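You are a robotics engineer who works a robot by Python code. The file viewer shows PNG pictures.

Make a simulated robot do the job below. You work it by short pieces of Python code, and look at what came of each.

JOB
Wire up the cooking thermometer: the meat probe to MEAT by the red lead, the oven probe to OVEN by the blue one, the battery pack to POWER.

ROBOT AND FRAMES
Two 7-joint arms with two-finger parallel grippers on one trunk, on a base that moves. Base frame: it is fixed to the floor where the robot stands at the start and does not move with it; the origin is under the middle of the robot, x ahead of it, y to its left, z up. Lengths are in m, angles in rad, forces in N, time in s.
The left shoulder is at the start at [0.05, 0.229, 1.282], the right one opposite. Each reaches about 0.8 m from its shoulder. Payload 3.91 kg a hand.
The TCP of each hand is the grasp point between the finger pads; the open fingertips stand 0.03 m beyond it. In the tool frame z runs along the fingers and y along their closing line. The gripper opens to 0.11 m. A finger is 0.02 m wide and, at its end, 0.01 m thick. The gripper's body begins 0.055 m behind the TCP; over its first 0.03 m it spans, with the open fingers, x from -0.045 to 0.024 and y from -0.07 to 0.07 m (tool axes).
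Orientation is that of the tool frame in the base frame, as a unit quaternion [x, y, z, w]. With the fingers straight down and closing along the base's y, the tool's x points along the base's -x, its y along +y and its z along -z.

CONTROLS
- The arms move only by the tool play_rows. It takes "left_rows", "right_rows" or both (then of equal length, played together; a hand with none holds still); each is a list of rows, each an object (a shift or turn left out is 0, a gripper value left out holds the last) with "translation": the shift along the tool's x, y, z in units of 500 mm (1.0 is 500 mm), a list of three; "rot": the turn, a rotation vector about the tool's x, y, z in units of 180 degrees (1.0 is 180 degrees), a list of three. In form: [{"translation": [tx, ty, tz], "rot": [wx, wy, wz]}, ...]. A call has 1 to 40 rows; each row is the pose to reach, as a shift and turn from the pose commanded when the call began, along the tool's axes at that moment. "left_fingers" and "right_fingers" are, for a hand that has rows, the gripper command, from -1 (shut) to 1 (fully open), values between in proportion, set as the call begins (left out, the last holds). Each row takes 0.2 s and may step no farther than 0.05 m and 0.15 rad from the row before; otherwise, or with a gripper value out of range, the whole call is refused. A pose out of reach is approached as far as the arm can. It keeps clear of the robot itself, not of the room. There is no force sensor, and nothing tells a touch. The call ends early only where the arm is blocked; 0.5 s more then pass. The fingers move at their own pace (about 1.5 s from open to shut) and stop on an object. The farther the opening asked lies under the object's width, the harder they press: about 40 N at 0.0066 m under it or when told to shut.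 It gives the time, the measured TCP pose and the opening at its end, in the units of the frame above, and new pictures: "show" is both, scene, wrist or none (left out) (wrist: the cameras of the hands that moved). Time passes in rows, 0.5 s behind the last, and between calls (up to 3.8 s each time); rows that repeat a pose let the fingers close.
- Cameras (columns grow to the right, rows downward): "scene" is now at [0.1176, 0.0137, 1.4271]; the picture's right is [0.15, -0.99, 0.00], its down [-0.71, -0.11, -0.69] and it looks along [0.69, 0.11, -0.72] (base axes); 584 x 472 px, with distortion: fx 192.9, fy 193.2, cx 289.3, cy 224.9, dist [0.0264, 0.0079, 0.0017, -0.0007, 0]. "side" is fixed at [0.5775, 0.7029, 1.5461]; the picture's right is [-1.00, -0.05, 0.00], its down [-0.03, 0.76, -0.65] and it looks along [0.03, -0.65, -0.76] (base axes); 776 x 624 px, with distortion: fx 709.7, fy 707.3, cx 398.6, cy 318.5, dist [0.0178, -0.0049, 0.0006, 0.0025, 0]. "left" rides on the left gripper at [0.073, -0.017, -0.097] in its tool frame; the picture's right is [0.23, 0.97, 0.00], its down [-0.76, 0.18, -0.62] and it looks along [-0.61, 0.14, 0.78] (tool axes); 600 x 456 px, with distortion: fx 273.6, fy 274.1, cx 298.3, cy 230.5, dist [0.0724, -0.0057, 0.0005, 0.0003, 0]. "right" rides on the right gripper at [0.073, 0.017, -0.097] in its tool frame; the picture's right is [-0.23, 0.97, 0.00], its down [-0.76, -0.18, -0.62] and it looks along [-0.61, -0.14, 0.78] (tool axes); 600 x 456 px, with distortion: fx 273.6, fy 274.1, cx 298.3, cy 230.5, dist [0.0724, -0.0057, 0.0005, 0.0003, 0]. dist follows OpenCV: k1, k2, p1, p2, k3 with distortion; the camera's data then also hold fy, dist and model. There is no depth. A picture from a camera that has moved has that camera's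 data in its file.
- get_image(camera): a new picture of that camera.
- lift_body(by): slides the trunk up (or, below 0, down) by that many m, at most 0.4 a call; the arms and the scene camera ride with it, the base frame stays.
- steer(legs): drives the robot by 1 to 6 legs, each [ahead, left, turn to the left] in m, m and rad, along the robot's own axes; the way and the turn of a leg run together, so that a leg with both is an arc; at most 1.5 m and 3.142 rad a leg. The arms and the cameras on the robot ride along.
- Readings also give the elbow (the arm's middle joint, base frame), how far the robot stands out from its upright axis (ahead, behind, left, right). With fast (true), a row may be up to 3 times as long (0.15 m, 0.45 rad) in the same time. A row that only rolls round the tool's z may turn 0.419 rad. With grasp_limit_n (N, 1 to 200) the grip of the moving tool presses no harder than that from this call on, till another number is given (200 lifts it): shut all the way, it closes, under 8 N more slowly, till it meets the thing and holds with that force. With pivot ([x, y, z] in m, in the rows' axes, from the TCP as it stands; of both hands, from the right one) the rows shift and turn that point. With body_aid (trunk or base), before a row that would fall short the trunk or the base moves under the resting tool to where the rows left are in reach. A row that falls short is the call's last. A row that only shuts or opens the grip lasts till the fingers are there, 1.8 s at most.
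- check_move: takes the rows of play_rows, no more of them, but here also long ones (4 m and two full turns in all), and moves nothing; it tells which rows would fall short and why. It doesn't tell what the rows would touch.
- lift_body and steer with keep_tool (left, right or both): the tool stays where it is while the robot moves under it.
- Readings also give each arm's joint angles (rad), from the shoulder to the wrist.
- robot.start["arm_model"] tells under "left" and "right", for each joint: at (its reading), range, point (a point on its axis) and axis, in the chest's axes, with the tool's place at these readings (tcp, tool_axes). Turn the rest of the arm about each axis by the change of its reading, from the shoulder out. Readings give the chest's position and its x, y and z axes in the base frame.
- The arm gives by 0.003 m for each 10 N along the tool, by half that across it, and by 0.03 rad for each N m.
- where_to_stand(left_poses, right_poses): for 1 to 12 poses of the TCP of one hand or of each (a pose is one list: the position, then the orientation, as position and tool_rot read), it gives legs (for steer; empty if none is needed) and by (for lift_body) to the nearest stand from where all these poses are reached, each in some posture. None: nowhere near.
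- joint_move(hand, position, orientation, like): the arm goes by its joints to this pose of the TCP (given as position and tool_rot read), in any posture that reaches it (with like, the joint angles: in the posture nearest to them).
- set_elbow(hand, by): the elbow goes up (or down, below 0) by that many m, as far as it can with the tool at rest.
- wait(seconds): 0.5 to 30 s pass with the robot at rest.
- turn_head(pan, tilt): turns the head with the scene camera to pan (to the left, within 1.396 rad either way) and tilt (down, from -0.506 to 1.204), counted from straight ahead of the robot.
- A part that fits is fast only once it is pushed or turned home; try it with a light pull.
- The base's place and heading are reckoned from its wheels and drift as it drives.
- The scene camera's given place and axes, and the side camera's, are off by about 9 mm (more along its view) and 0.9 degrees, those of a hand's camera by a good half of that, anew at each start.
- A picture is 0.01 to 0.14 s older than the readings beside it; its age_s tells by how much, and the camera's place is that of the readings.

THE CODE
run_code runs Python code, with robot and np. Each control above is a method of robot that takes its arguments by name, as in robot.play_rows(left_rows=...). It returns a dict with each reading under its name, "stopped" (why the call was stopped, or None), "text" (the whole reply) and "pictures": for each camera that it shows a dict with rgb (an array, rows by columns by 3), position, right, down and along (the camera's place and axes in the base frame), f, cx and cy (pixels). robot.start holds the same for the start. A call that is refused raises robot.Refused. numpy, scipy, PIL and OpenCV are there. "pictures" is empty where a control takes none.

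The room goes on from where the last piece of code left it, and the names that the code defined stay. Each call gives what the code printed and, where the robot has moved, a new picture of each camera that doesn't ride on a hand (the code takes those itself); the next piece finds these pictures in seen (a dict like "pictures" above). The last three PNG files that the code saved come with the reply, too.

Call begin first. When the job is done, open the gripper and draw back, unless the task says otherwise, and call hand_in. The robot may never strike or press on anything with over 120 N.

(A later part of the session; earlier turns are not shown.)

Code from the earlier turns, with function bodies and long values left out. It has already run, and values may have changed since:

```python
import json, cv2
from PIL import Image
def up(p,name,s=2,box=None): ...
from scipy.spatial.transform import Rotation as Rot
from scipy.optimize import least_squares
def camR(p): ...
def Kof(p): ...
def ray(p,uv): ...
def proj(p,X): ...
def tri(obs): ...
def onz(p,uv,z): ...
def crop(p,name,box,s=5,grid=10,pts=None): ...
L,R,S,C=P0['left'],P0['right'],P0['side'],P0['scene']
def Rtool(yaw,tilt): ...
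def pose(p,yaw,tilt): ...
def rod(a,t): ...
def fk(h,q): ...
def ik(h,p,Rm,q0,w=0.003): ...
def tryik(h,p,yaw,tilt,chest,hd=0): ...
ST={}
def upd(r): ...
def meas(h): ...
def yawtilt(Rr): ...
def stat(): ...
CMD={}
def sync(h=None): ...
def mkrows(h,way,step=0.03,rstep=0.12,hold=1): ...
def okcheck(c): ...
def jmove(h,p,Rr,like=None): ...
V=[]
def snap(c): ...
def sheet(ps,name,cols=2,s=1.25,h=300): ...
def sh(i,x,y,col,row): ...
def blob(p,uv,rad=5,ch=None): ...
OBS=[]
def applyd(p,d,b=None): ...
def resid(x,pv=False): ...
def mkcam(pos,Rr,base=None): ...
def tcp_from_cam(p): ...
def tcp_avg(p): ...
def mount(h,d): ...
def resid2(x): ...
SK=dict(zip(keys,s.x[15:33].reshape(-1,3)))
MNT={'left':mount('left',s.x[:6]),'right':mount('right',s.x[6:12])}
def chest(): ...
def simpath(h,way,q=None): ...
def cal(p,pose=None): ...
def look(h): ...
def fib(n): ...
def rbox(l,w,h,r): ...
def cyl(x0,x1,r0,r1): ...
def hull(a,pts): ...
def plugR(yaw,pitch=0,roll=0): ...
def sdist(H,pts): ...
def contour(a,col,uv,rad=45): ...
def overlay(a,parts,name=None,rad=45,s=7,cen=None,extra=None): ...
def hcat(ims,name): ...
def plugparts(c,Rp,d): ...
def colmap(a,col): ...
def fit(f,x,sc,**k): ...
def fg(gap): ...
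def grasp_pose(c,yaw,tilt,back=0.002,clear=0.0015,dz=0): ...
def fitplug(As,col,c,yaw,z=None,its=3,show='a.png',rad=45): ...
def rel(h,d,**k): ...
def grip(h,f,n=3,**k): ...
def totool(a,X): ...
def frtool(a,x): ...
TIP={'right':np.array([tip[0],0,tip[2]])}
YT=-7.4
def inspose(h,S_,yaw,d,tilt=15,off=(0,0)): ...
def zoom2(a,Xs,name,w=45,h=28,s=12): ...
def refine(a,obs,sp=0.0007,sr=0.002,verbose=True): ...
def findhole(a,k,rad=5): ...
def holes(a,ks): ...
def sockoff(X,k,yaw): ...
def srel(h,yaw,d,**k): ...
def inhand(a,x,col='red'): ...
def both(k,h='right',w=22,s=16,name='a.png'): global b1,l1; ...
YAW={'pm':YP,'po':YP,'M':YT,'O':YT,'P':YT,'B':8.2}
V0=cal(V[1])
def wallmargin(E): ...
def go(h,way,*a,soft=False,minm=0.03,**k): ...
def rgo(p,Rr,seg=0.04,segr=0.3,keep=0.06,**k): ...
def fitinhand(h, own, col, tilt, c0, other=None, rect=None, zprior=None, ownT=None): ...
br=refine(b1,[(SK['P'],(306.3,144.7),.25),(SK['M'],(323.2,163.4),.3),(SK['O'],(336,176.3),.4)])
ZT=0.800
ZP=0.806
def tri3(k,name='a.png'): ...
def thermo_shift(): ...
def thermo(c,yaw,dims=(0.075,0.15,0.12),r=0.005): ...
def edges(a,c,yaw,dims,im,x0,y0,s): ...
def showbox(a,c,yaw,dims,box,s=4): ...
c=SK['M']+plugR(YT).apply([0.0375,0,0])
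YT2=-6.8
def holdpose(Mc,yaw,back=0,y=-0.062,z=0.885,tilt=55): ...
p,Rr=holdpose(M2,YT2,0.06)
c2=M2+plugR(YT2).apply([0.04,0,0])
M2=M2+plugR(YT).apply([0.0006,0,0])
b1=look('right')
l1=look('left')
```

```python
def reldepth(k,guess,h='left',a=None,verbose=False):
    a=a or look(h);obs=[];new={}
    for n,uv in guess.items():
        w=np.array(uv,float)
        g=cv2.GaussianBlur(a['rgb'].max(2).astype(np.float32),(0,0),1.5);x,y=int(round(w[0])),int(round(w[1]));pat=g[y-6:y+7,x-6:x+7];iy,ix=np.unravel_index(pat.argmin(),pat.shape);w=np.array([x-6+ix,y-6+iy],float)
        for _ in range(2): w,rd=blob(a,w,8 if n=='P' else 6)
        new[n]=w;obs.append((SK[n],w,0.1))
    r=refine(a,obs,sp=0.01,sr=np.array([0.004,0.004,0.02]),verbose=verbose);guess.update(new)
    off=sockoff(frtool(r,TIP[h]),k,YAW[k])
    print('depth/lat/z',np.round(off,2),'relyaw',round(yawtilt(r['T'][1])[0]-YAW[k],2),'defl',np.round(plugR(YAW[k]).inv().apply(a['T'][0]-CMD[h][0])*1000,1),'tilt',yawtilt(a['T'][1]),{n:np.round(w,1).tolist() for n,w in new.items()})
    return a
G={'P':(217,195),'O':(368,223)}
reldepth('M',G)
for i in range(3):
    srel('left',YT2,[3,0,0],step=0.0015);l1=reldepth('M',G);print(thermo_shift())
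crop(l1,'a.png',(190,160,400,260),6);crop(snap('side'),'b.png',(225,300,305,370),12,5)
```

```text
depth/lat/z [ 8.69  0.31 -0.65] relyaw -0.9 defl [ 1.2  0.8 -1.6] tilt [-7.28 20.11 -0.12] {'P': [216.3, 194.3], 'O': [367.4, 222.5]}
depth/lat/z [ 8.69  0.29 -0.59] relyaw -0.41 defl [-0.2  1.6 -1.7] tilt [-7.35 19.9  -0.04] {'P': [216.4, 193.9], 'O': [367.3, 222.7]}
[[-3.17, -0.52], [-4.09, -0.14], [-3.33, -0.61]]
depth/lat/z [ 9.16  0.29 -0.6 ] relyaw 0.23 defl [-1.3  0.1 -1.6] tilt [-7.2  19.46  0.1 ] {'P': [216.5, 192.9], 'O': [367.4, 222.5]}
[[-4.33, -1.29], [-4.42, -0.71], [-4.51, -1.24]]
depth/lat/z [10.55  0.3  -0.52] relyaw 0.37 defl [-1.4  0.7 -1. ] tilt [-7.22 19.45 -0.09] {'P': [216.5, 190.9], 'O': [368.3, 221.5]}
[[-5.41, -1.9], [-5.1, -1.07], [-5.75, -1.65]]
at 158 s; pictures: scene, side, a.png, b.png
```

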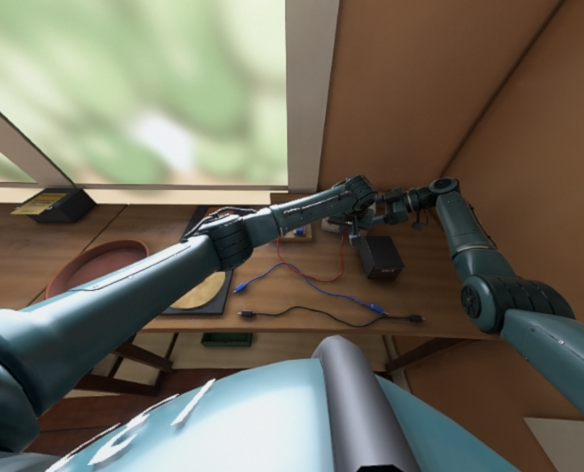

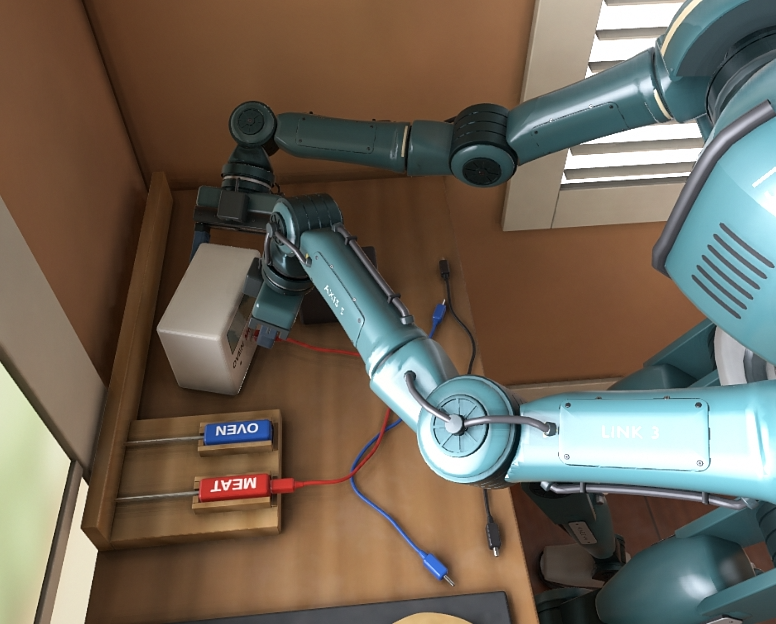

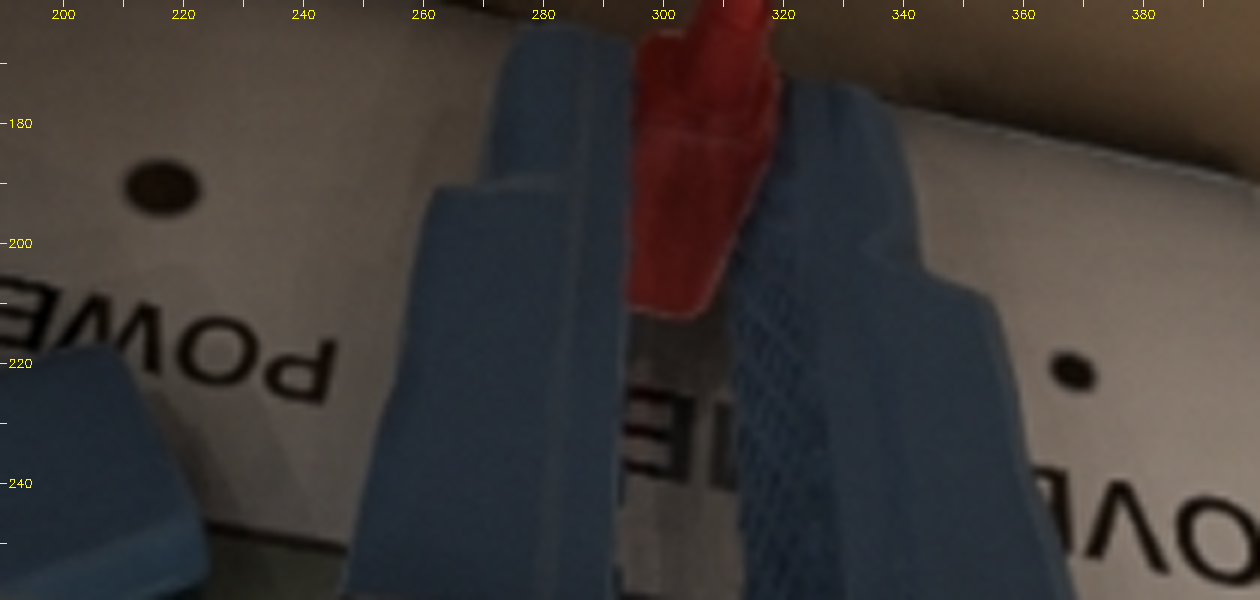

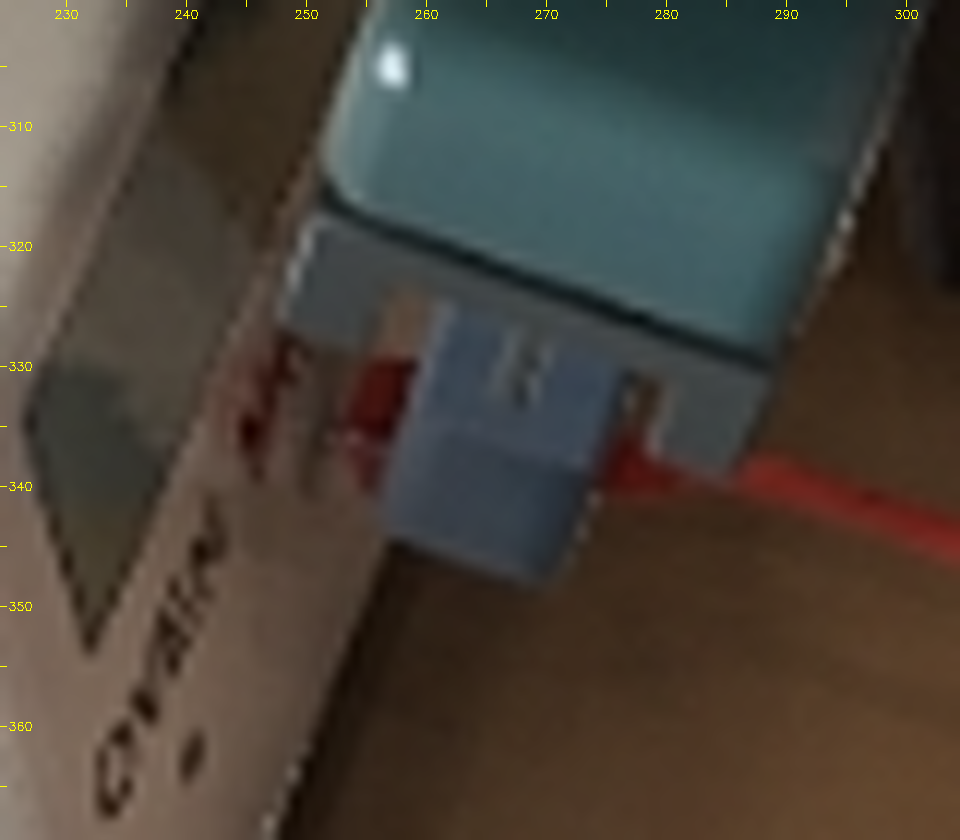

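```python
def rcounter(mm,dyaw=0):
    p,Rr=CMD['right'];go('right',(p-plugR(YT2).apply([mm/1000,0,0]),Rot.from_euler('z',dyaw,degrees=True)*Rr),step=0.001,hold=1)
for i in range(2):
    rcounter(1.5,0.3);srel('left',YT2,[2,0,0],step=0.001);l1=reldepth('M',G);print(thermo_shift())
crop(snap('side'),'b.png',(225,300,305,370),12,5)
```

```text
depth/lat/z [12.4   0.3  -0.48] relyaw 0.66 defl [-1.4  1.  -0.8] tilt [-7.27 19.51 -0.06] {'P': [216.5, 188.5], 'O': [369.6, 220.1]}
[[-5.26, -2.12], [-4.49, -1.3], [-5.85, -1.83]]
depth/lat/z [13.65  0.3  -0.47] relyaw 0.78 defl [-2.1  0.  -1.4] tilt [-7.3  19.21  0.08] {'P': [216.5, 187.1], 'O': [370.4, 218.8]}
[[-4.86, -2.32], [-3.81, -1.55], [-5.74, -1.95]]
at 161 s; pictures: scene, side, b.png
```

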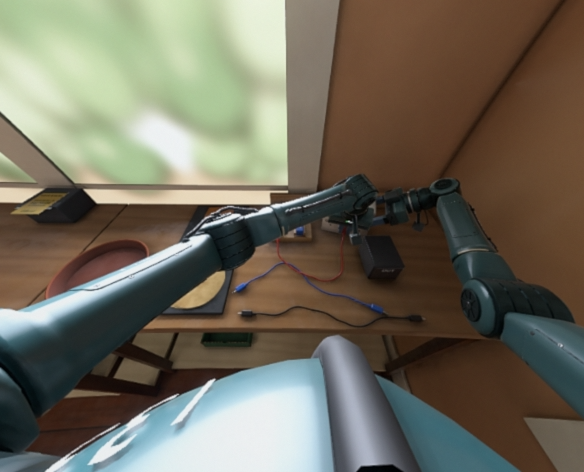

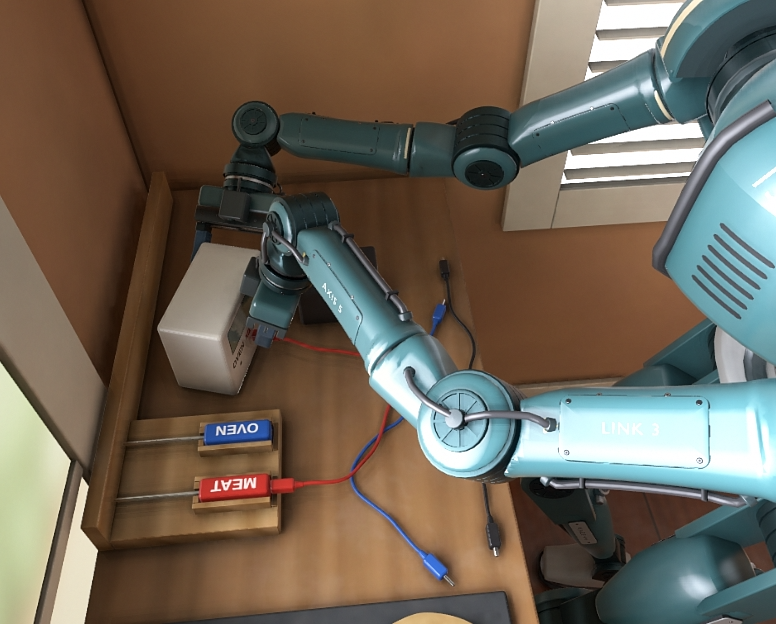

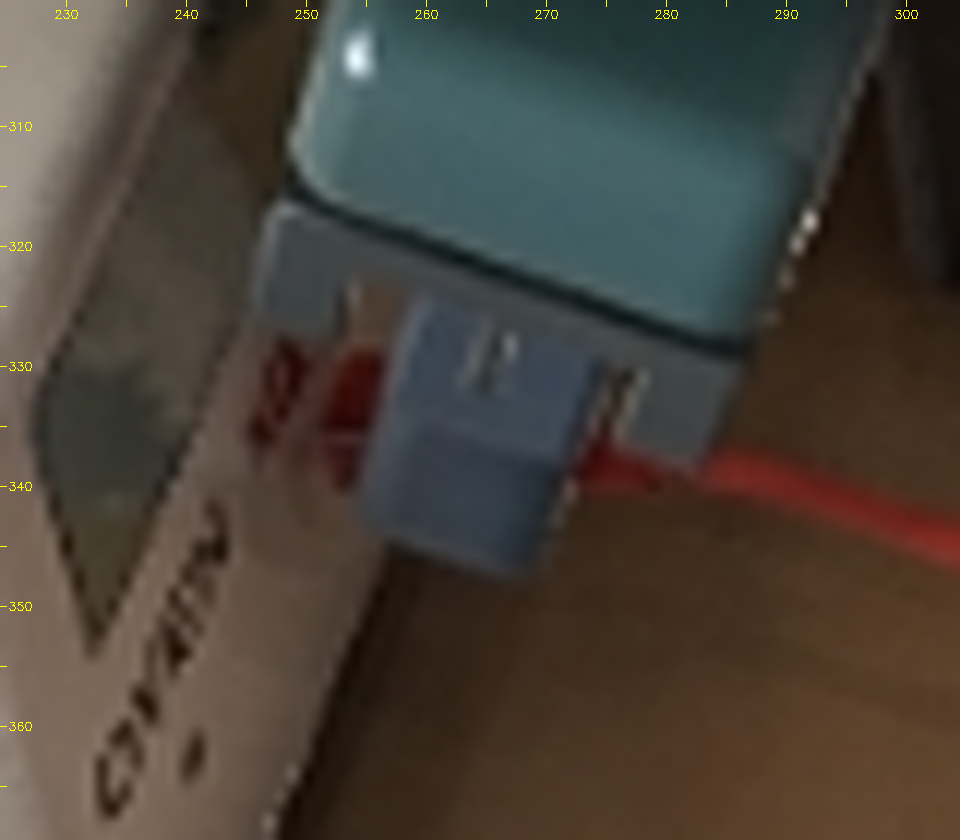

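```python
for i in range(2):
    rcounter(0.7,0.3);srel('left',YT2,[1.5,0,0],step=0.001);l1=reldepth('M',G);print(thermo_shift())
stat()
```

```text
depth/lat/z [13.66  0.31 -0.45] relyaw 0.86 defl [-3.6 -0.1 -1.4] tilt [-7.32 19.23  0.08] {'P': [216.5, 186.9], 'O': [370.4, 218.8]}
[[-4.79, -2.45], [-3.65, -1.69], [-5.86, -2.01]]
depth/lat/z [13.67  0.28 -0.45] relyaw 0.73 defl [-5.2 -0.5 -1.2] tilt [-7.29 19.1   0.08] {'P': [216.5, 187.0], 'O': [370.5, 218.7]}
[[-4.61, -2.79], [-3.62, -2.04], [-5.82, -2.34]]
left [0.7701 0.1398 0.8637] [-7.31 19.15  0.07] gap 0.0116 q [1.107, -0.168, -1.203, 0.918, 0.688, -1.396, 0.871] elb [0.5299, 0.3879, 1.0452]
right [0.8278 0.0681 0.8841] [82.19 54.85 -1.15] gap 0.08 q [0.885, 0.194, -0.091, 0.752, 1.15, -1.548, -1.501] elb [0.5039, -0.0603, 0.9926]
t 164.2 base [0.2103, 0.2284, 0.001] chest [0.2052, 0.2274, 1.1727] out [0.677, 0.295, 0.295, 0.365]
at 164 s; pictures: scene, side
```

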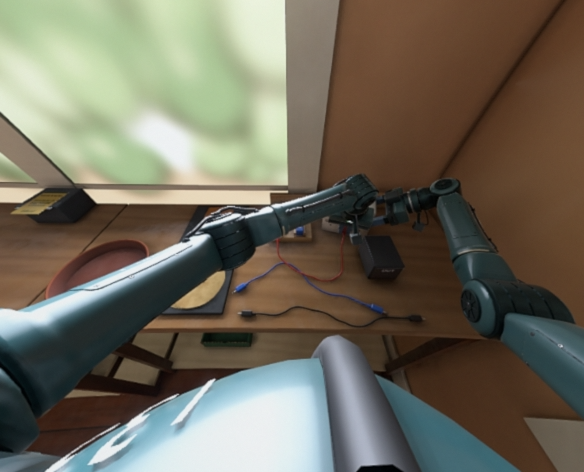

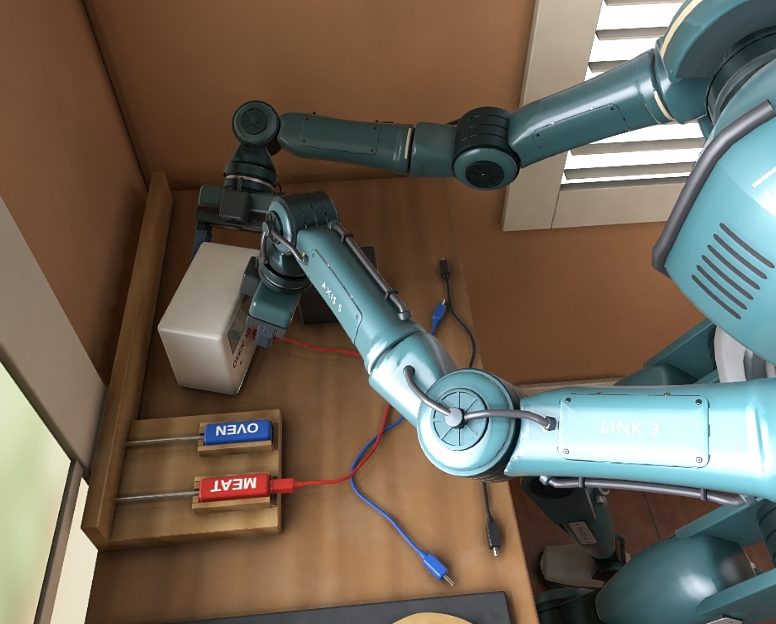

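```python
def rdefl():
    a=look('right');print('right defl',np.round(plugR(YT2).inv().apply(a['T'][0]-CMD['right'][0])*1000,1),yawtilt(a['T'][1]),yawtilt(CMD['right'][1]))
rdefl()
srel('left',YT2,[-6,0,0],step=0.0015);rcounter(-3,-1.0);l1=reldepth('M',G);rdefl()
srel('left',YT2,[-2.5,0,0],step=0.0015);l1=reldepth('M',G);rdefl()
```

```text
right defl [ 5.7 -2.3 -0.4] [82.16 54.88 -1.13] [84.4 55.   0. ]
depth/lat/z [13.74  0.25 -0.53] relyaw 0.2 defl [-1.1 -0.4 -1.1] tilt [-7.29 19.52 -0.06] {'P': [216.3, 187.5], 'O': [370.7, 218.6]}
right defl [ 3.8 -1.1 -0.5] [82.74 54.91 -0.44] [83.4 55.   0. ]
depth/lat/z [13.71  0.26 -0.54] relyaw 0.18 defl [ 0.2  0.9 -0.7] tilt [-7.21 19.65 -0.11] {'P': [216.3, 187.6], 'O': [370.7, 218.7]}
right defl [ 2.6 -0.3 -0.4] [82.79 54.92  0.05] [83.4 55.   0. ]
at 167 s; pictures: scene, side
```

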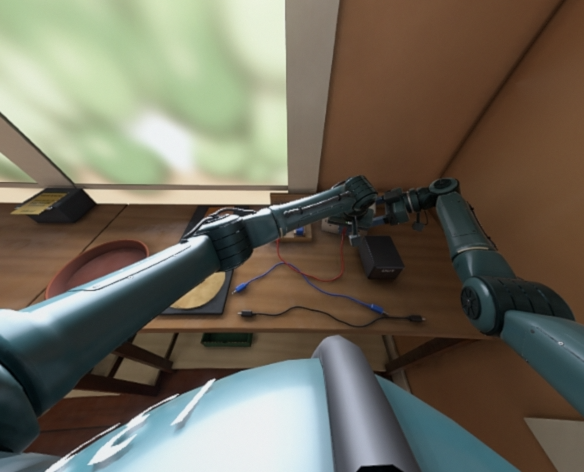

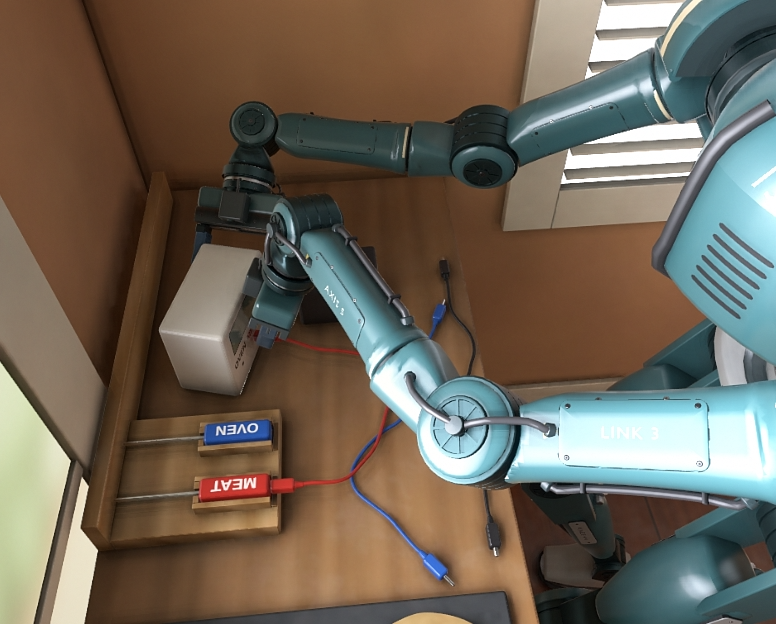

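```python
srel('left',YT2,[-3,0,0],step=0.0015);l1=reldepth('M',G);rdefl()
srel('left',YT2,[-2,0,0],step=0.0015);l1=reldepth('M',G);rdefl()
```

```text
depth/lat/z [13.77  0.21 -0.61] relyaw -0.08 defl [ 1.9  0.6 -0.8] tilt [-7.02 19.7   0.12] {'P': [216.1, 188.1], 'O': [370.8, 218.3]}
right defl [ 2.  -0.2 -0.1] [83.28 54.91  0.22] [83.4 55.   0. ]
depth/lat/z [13.74  0.18 -0.58] relyaw -0.47 defl [ 2.2  1.1 -1.4] tilt [-7.22 20.11 -0.07] {'P': [216.1, 188.4], 'O': [370.9, 218.3]}
right defl [ 0.7  0.4 -0.2] [83.64 54.94  0.32] [83.4 55.   0. ]
at 169 s; pictures: scene, side
```

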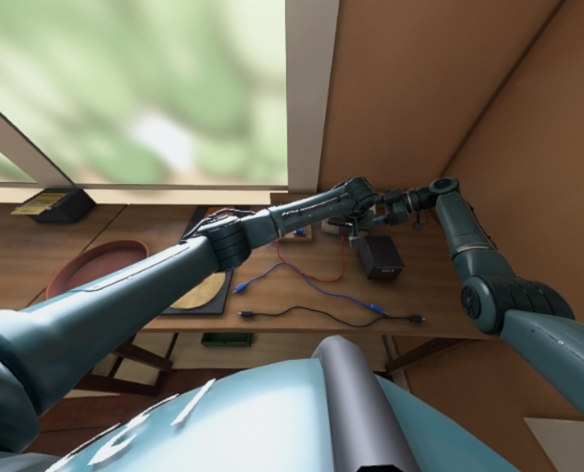

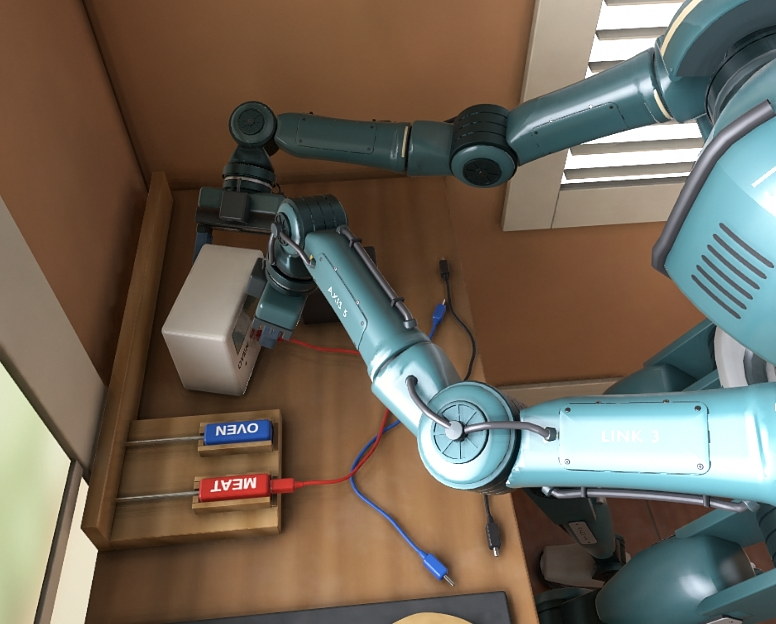

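```python
srel('left',YT2,[1,0,0],hold=1)
grip('left',fg(0.018),3)
p,Rr=CMD['left'];go('left',(p-Rr.apply([0,0,0.04]),Rr),step=0.008,hold=1)
go('left',((0.66,0.17,0.95),Rtool(-15,10)),hold=3,fingers=1);grip('left',1,2)
a1=look('left');up(a1,'l.png')
go('left',((0.62,0.50,1.0),Rtool(-50,20)),hold=2)
sd=snap('side');crop(sd,'a.png',(150,230,540,610),3)
```

```text
at 177 s; pictures: scene, side, l.png, a.png
```

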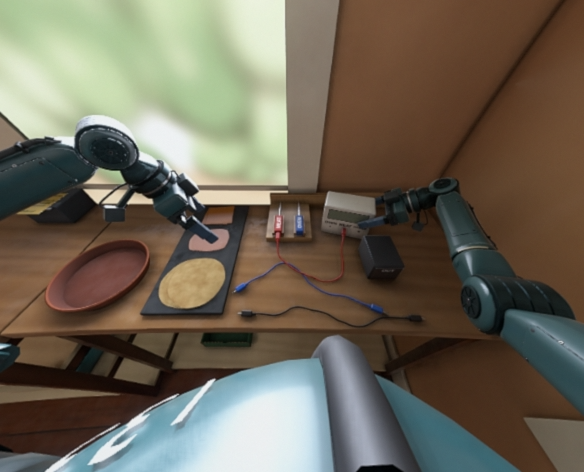

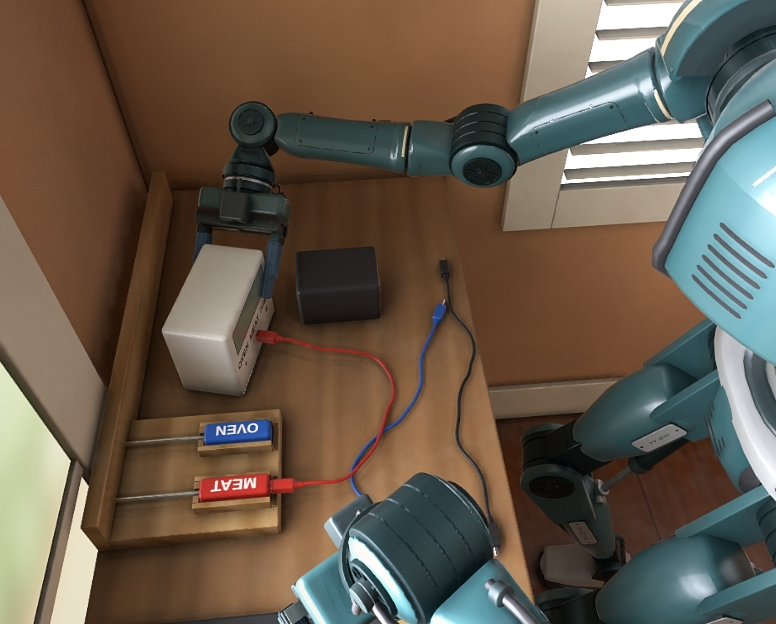

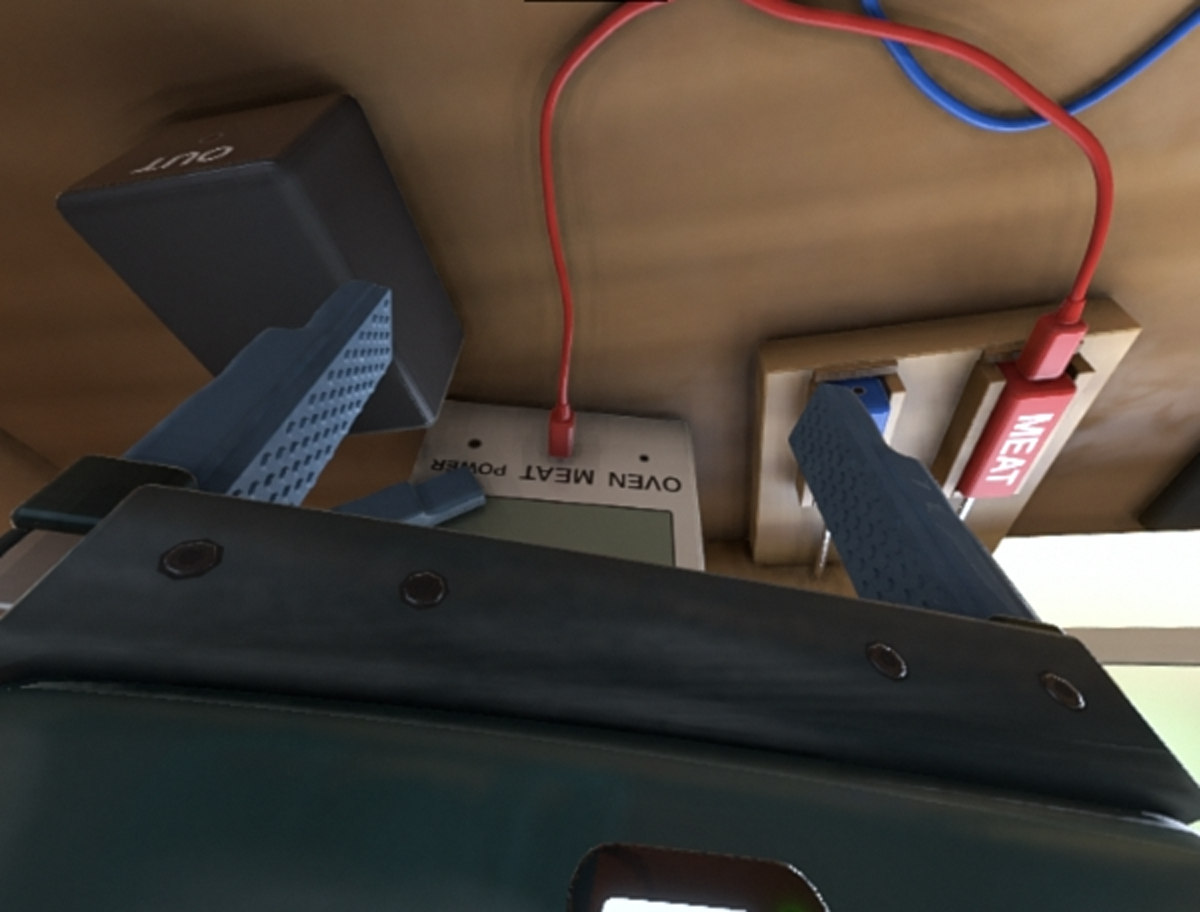

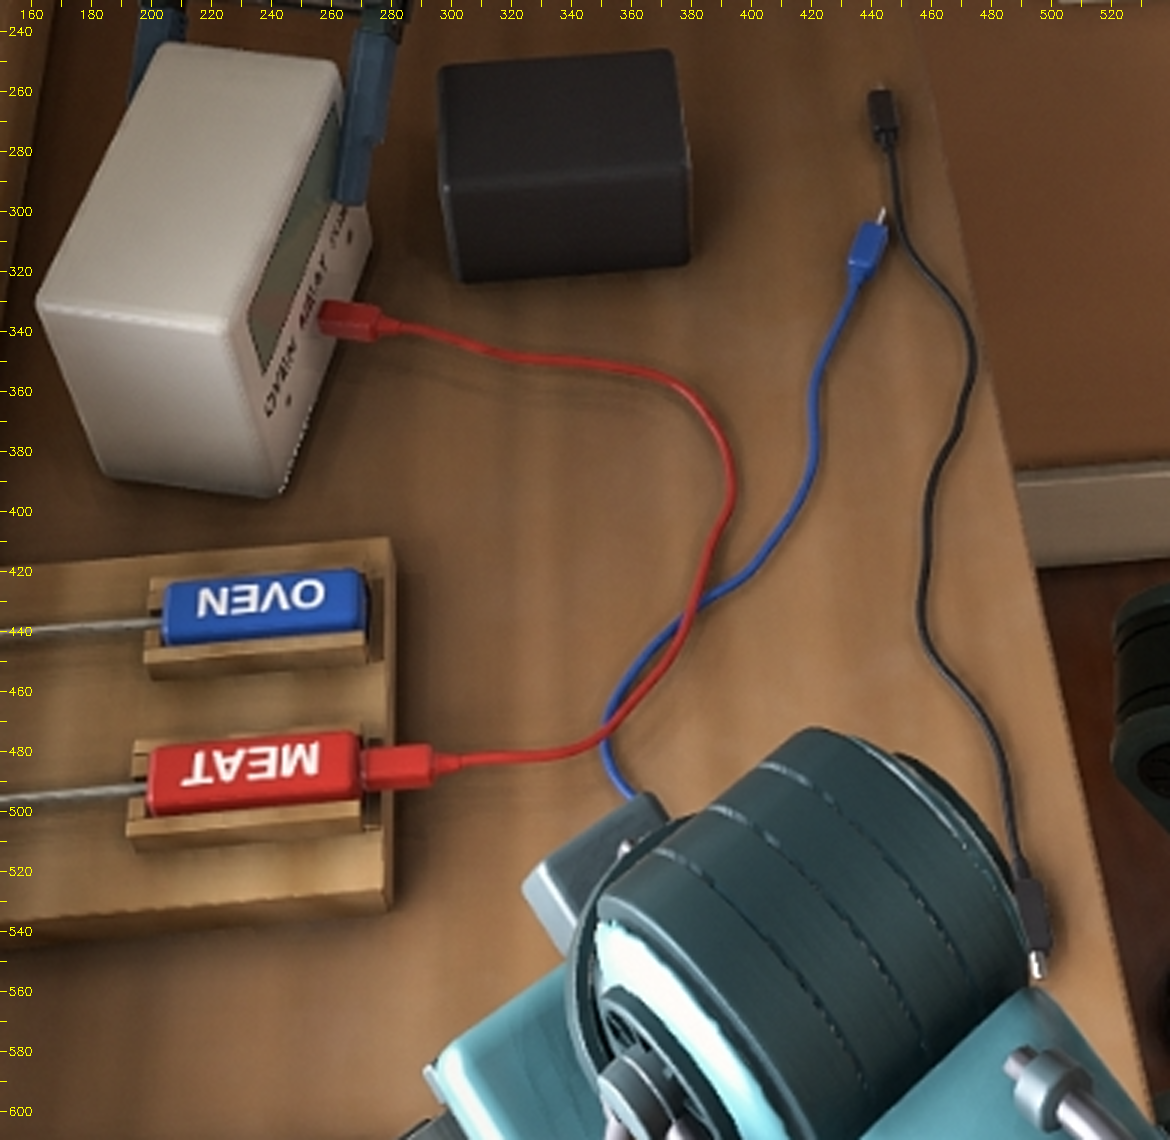

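```python
c=onz(S,(439,314),ZP);print(c)
go('left',[((0.60,0.25,0.97),Rtool(-80,15)),((0.555,0.075,0.89),Rtool(-103,15))],hold=3,fingers=fg(0.05))
a2=look('left');up(a2,'l.png')
cb,yb=fitplug([a2],'blue',c+[0.003,0.003,0],-103,z=ZP,its=4)
```

```text
[0.5511 0.0625 0.806 ]
plug [   0.5555    0.0614    0.806  -106.8822] rms 0.31 [123]
at 181 s; pictures: scene, side, l.png, a.png
```

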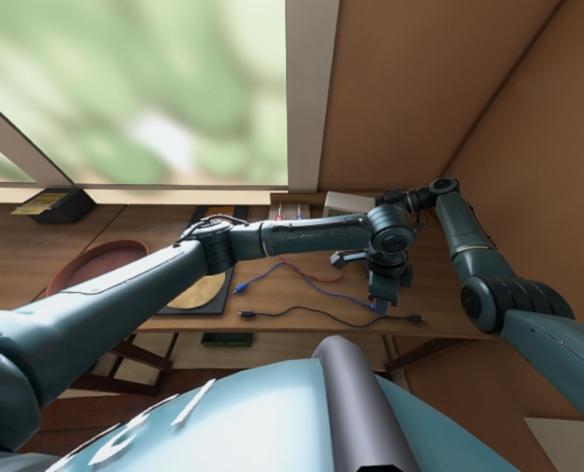

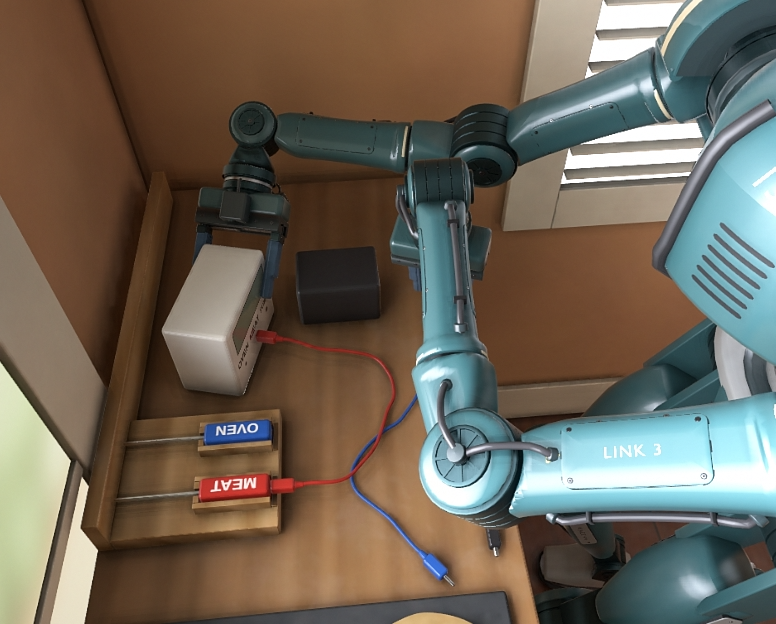

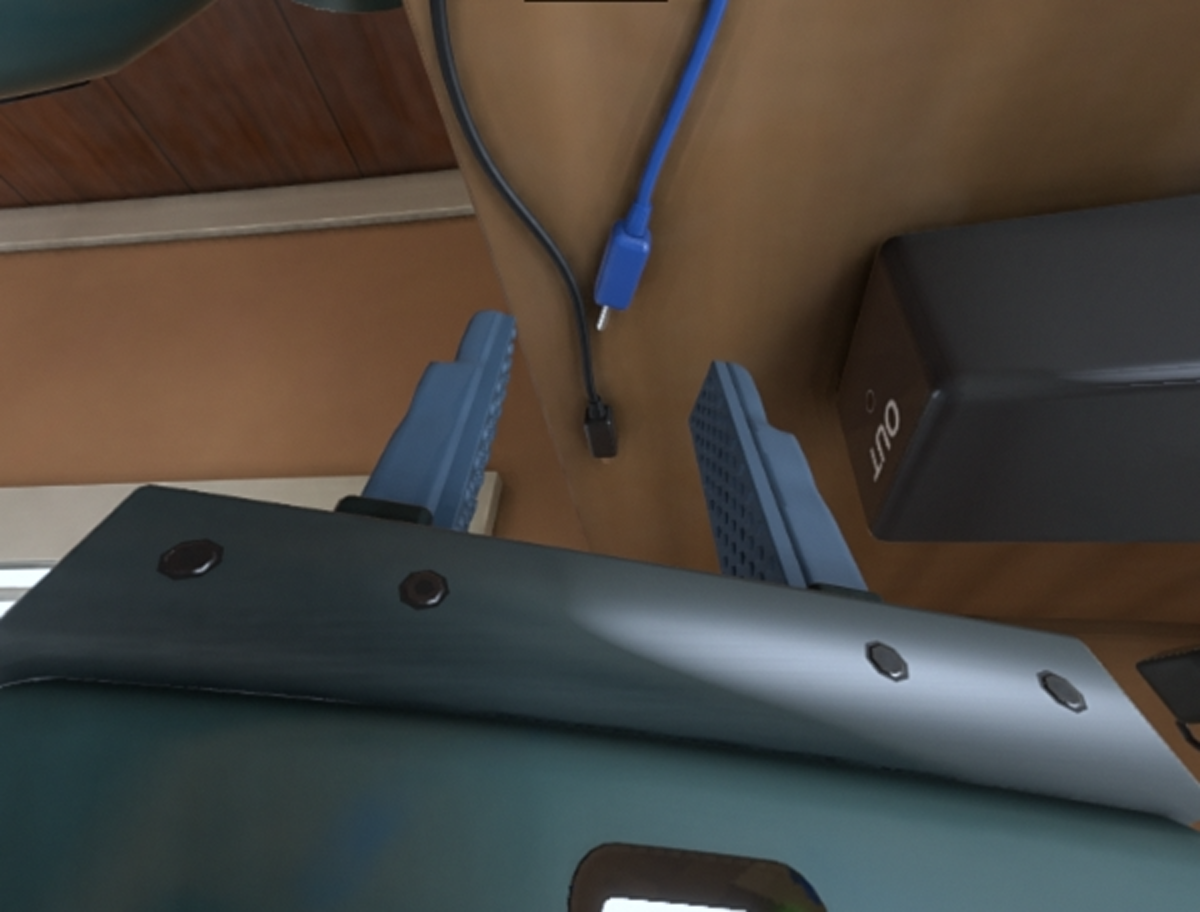

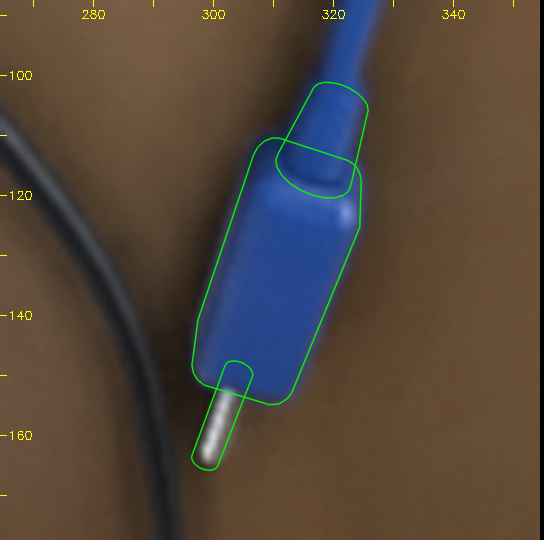

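```python
print([np.round(plugR(yb).inv().apply(onz(a2,uv,0.802)-cb)*1000,1) for uv in[(266,110),(282,131),(290,155)]])
def pick1(h,col,c,y,tilt,gap=0.019,back=0.001):
    go(h,grasp_pose(c,y,tilt,dz=0.022,back=back),fingers=fg(gap),hold=4)
    a=look(h);e=a['T'][0]-CMD[h][0];print('e',e*1000)
    c,y2=fitplug([a],col,c,y,z=ZP,show=None)
    p,Rr=grasp_pose(c,y,tilt,back=back);e[2]=0.5*e[2]
    go(h,(p-e,Rr),step=0.005,hold=2)
    a=look(h);print('e',(a['T'][0]-CMD[h][0])*1000,'z',a['T'][0][2],'want',p[2])
    c,y2=fitplug([a],col,c,y,z=ZP,show='b.png');print('in tool',totool(a,c))
    crop(a,'a.png',(240,120,380,260),6);return a,c
a5,c=pick1('left','blue',cb,yb,20)
```

```text
[array([ -4.1, -31.6,  -4. ]), array([  7. , -18.2,  -4. ]), array([24.4, -7.9, -4. ])]
e [0.1383 1.3133 1.1771]
plug [   0.5552    0.061     0.806  -107.2585] rms 0.35 [137]
e [ 2.3342 -0.5461 -0.6771] z 0.8313755062578719 want 0.832641133746441
plug [   0.5567    0.0609    0.806  -106.1685] rms 0.48 [123]
in tool [-0.0005 -0.0012  0.0271]
at 184 s; pictures: scene, side, b.png, a.png
```

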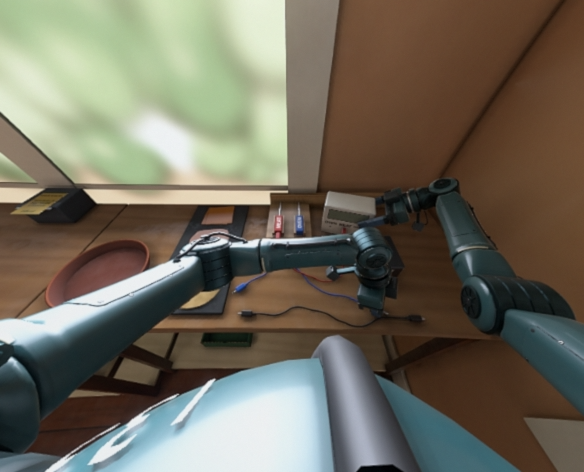

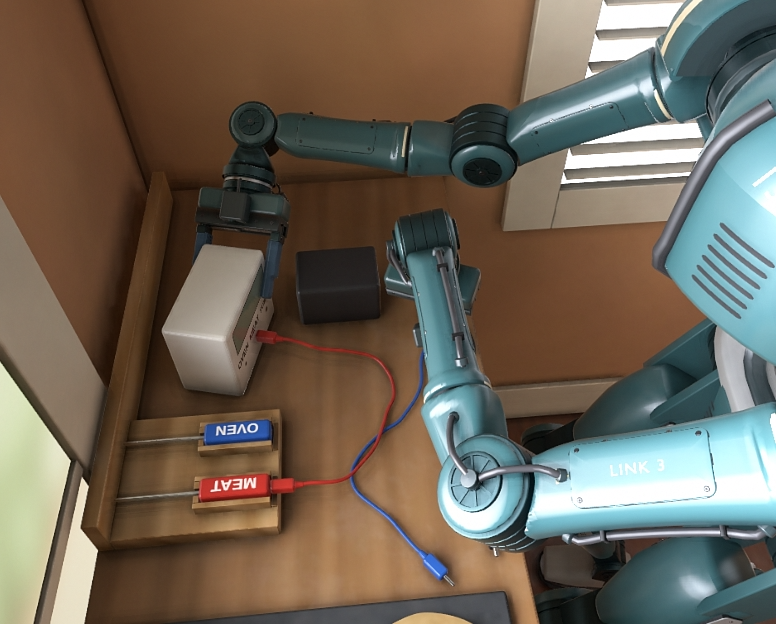

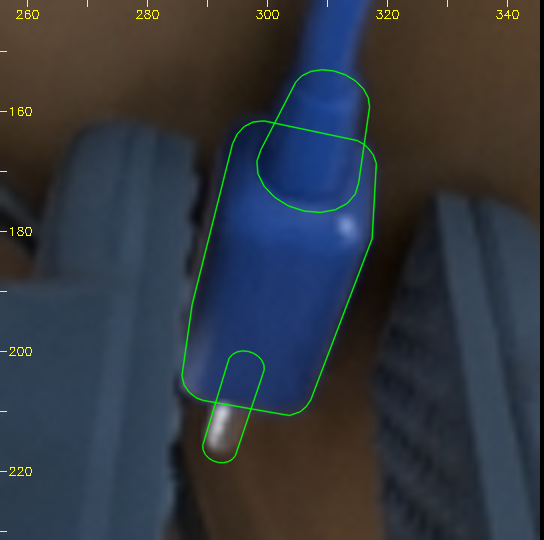

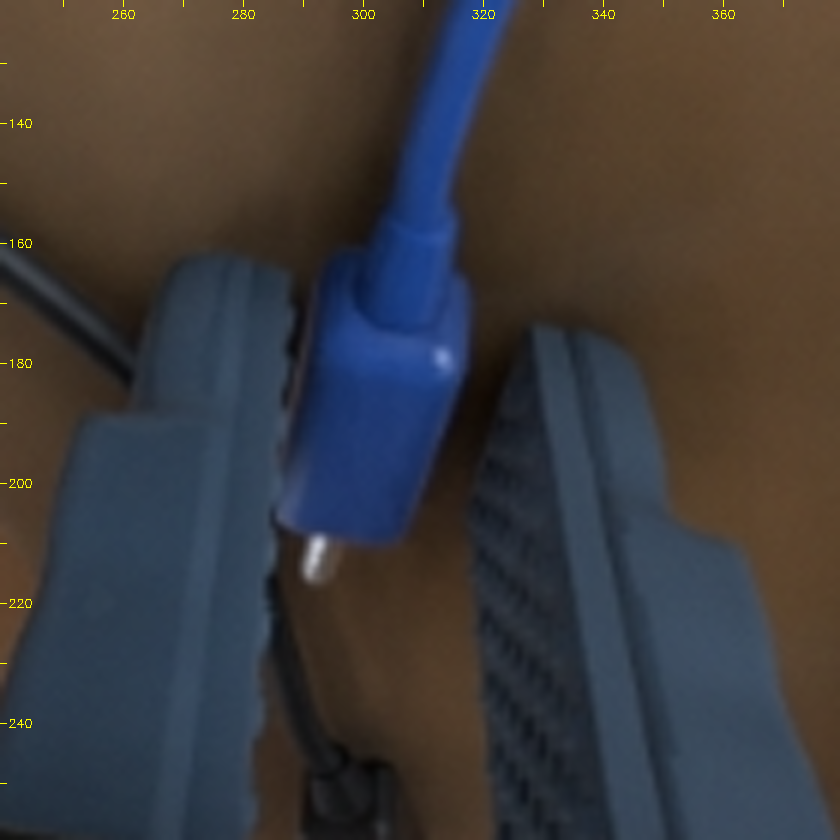

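```python
srel('left',yb,[-1.8,-1.0,0.4],hold=2)
a6=look('left');c,_=fitplug([a6],'blue',c,yb,z=ZP,show=None);cc=totool(a6,c);print(cc)
print(grip('left',-1));g0=look('left')
rel('left',[0,0,0.025],step=0.012,hold=1)
p,Rr=CMD['left'];go('left',((0.555,-0.005,p[2]),Rtool(-92,20)),step=0.012,hold=2);g1=look('left');print(ST['left_finger_gap'])
hcat([crop(g0,None,(265,140,345,235),8),crop(g1,None,(265,140,345,235),8)],'a.png')
```

```text
plug [   0.5558    0.0604    0.806  -107.4693] rms 0.59 [123]
[-0.0028 -0.0002  0.0283]
0.0116
0.0116
at 188 s; pictures: scene, side, a.png
```

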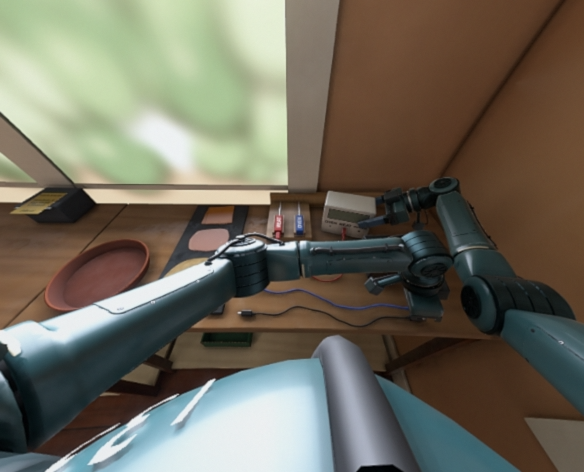

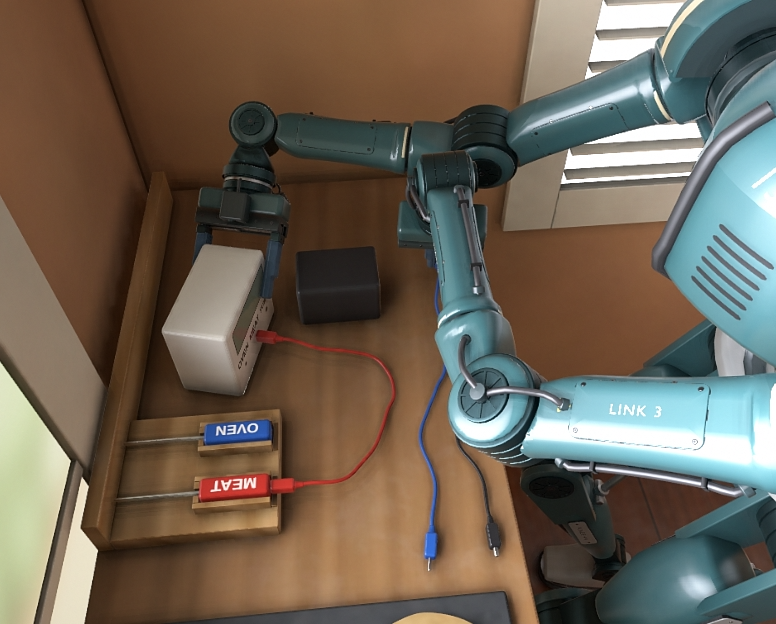

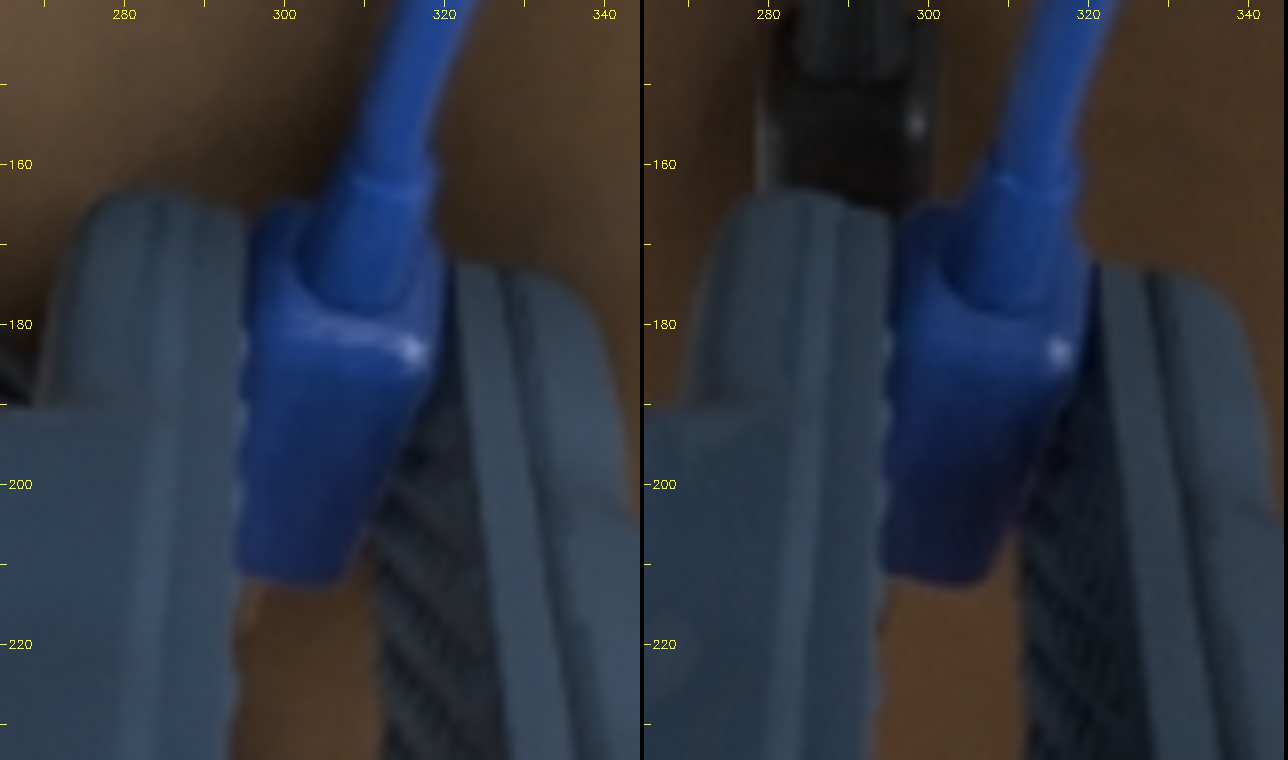

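```python
SK0={k:v.copy() for k,v in SK.items()}
ob=lambda i:[(SK0[k],w,0.1) for j,k,w in OBS if j==i and k!='B']
REF=refine(cal(V[1]),ob(1));REF3=refine(cal(V[3]),ob(3))
def facept(y,z): return SK0['M']+plugR(-7.38).apply([0,y,z])
def rect(a,T=None,res=0.0004,y0=-0.075,y1=0.075,z0=-0.02,z1=0.075):
    ys=np.arange(y1,y0,-res);zs=np.arange(z1,z0,-res);Y,Z=np.meshgrid(ys,zs)
    X=SK0['M']+plugR(-7.38).apply(np.c_[np.zeros(Y.size),Y.ravel(),Z.ravel()])
    uv=proj(a,X).reshape(*Y.shape,2).astype(np.float32);return cv2.remap(a['rgb'],uv[...,0],uv[...,1],cv2.INTER_CUBIC)
TEX=rect(REF3);TEX1=rect(REF)
TH=np.zeros(3)  # thermometer shift: dx, dy, dyaw(rad) about its first M place
def thT(X,t=None):
    t=TH if t is None else t;return Rot.from_euler('z',t[2]).apply(np.array(X)-SK0['M'])+SK0['M']+[t[0],t[1],0]
def setTH(t):
    global TH;TH=np.array(t)
    for k in 'PMO':SK[k]=thT(SK0[k]);YAW[k]=-7.38+np.degrees(TH[2])
r=refine(a1,[(SK0['po'],blob(a1,(429,195),4)[0],0.3)],sp=0.0015)
wP,wO=blob(a1,(237.5,221.5),6)[0],blob(a1,(322,229),5)[0]
s=least_squares(lambda t:np.r_[proj(r,thT(SK0['P'],t))-wP,proj(r,thT(SK0['O'],t))-wO],np.zeros(3),x_scale=[.001,.001,.01]);print(s.x,s.fun);setTH(s.x)
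Image.fromarray(cv2.resize(np.vstack([TEX,TEX1]),None,fx=2,fy=2)).save('a.png')
TIPred=TIP['left']+Rtool(0,20).inv().apply([0.0003,-0.0002,0.0004])
rd=TIPred-Rtool(0,20).inv().apply([0.027,0,0])-MNT['left'][0];rd/=np.linalg.norm(rd);RAYL=rd
TIP['left']=TIPred-0.0027*rd+Rtool(0,20).inv().apply([0.0001,0,0.00015]);TIP['left'][1]=TIPred[1];print(TIP['left'])
way=[((0.57,0.08,0.93),Rtool(-70,20)),((0.66,0.19,0.93),Rtool(-15,20)),inspose('left',SK['O'],YAW['O'],-0.045,20,(0,0.01)),inspose('left',SK['O'],YAW['O'],-0.022,20)]
go('left',way,step=0.015,rstep=0.1,hold=3);l1=look('left');up(l1,'l.png')
```

```text
refine right [-0.29 -0.24 -0.15 -0.3   0.55 -0.26] res [-0.03 -0.01  0.06  0.02 -0.04 -0.01  0.01 -0.  ]
refine right [-0.78 -1.   -0.52 -1.17  0.36  0.35] res [ 0.    0.02  0.01 -0.03 -0.03  0.04 -0.02 -0.07  0.01  0.03]
refine left [-0.12 -0.77 -0.5  -0.25  0.1  -0.1 ] res [-0.03 -0.02]
[ 0.0015 -0.0009  0.0176] [-0.1492  0.0201  0.1484  0.031 ]
[-0.0285 -0.0002  0.0384]
at 194 s; pictures: scene, side, a.png, l.png
```

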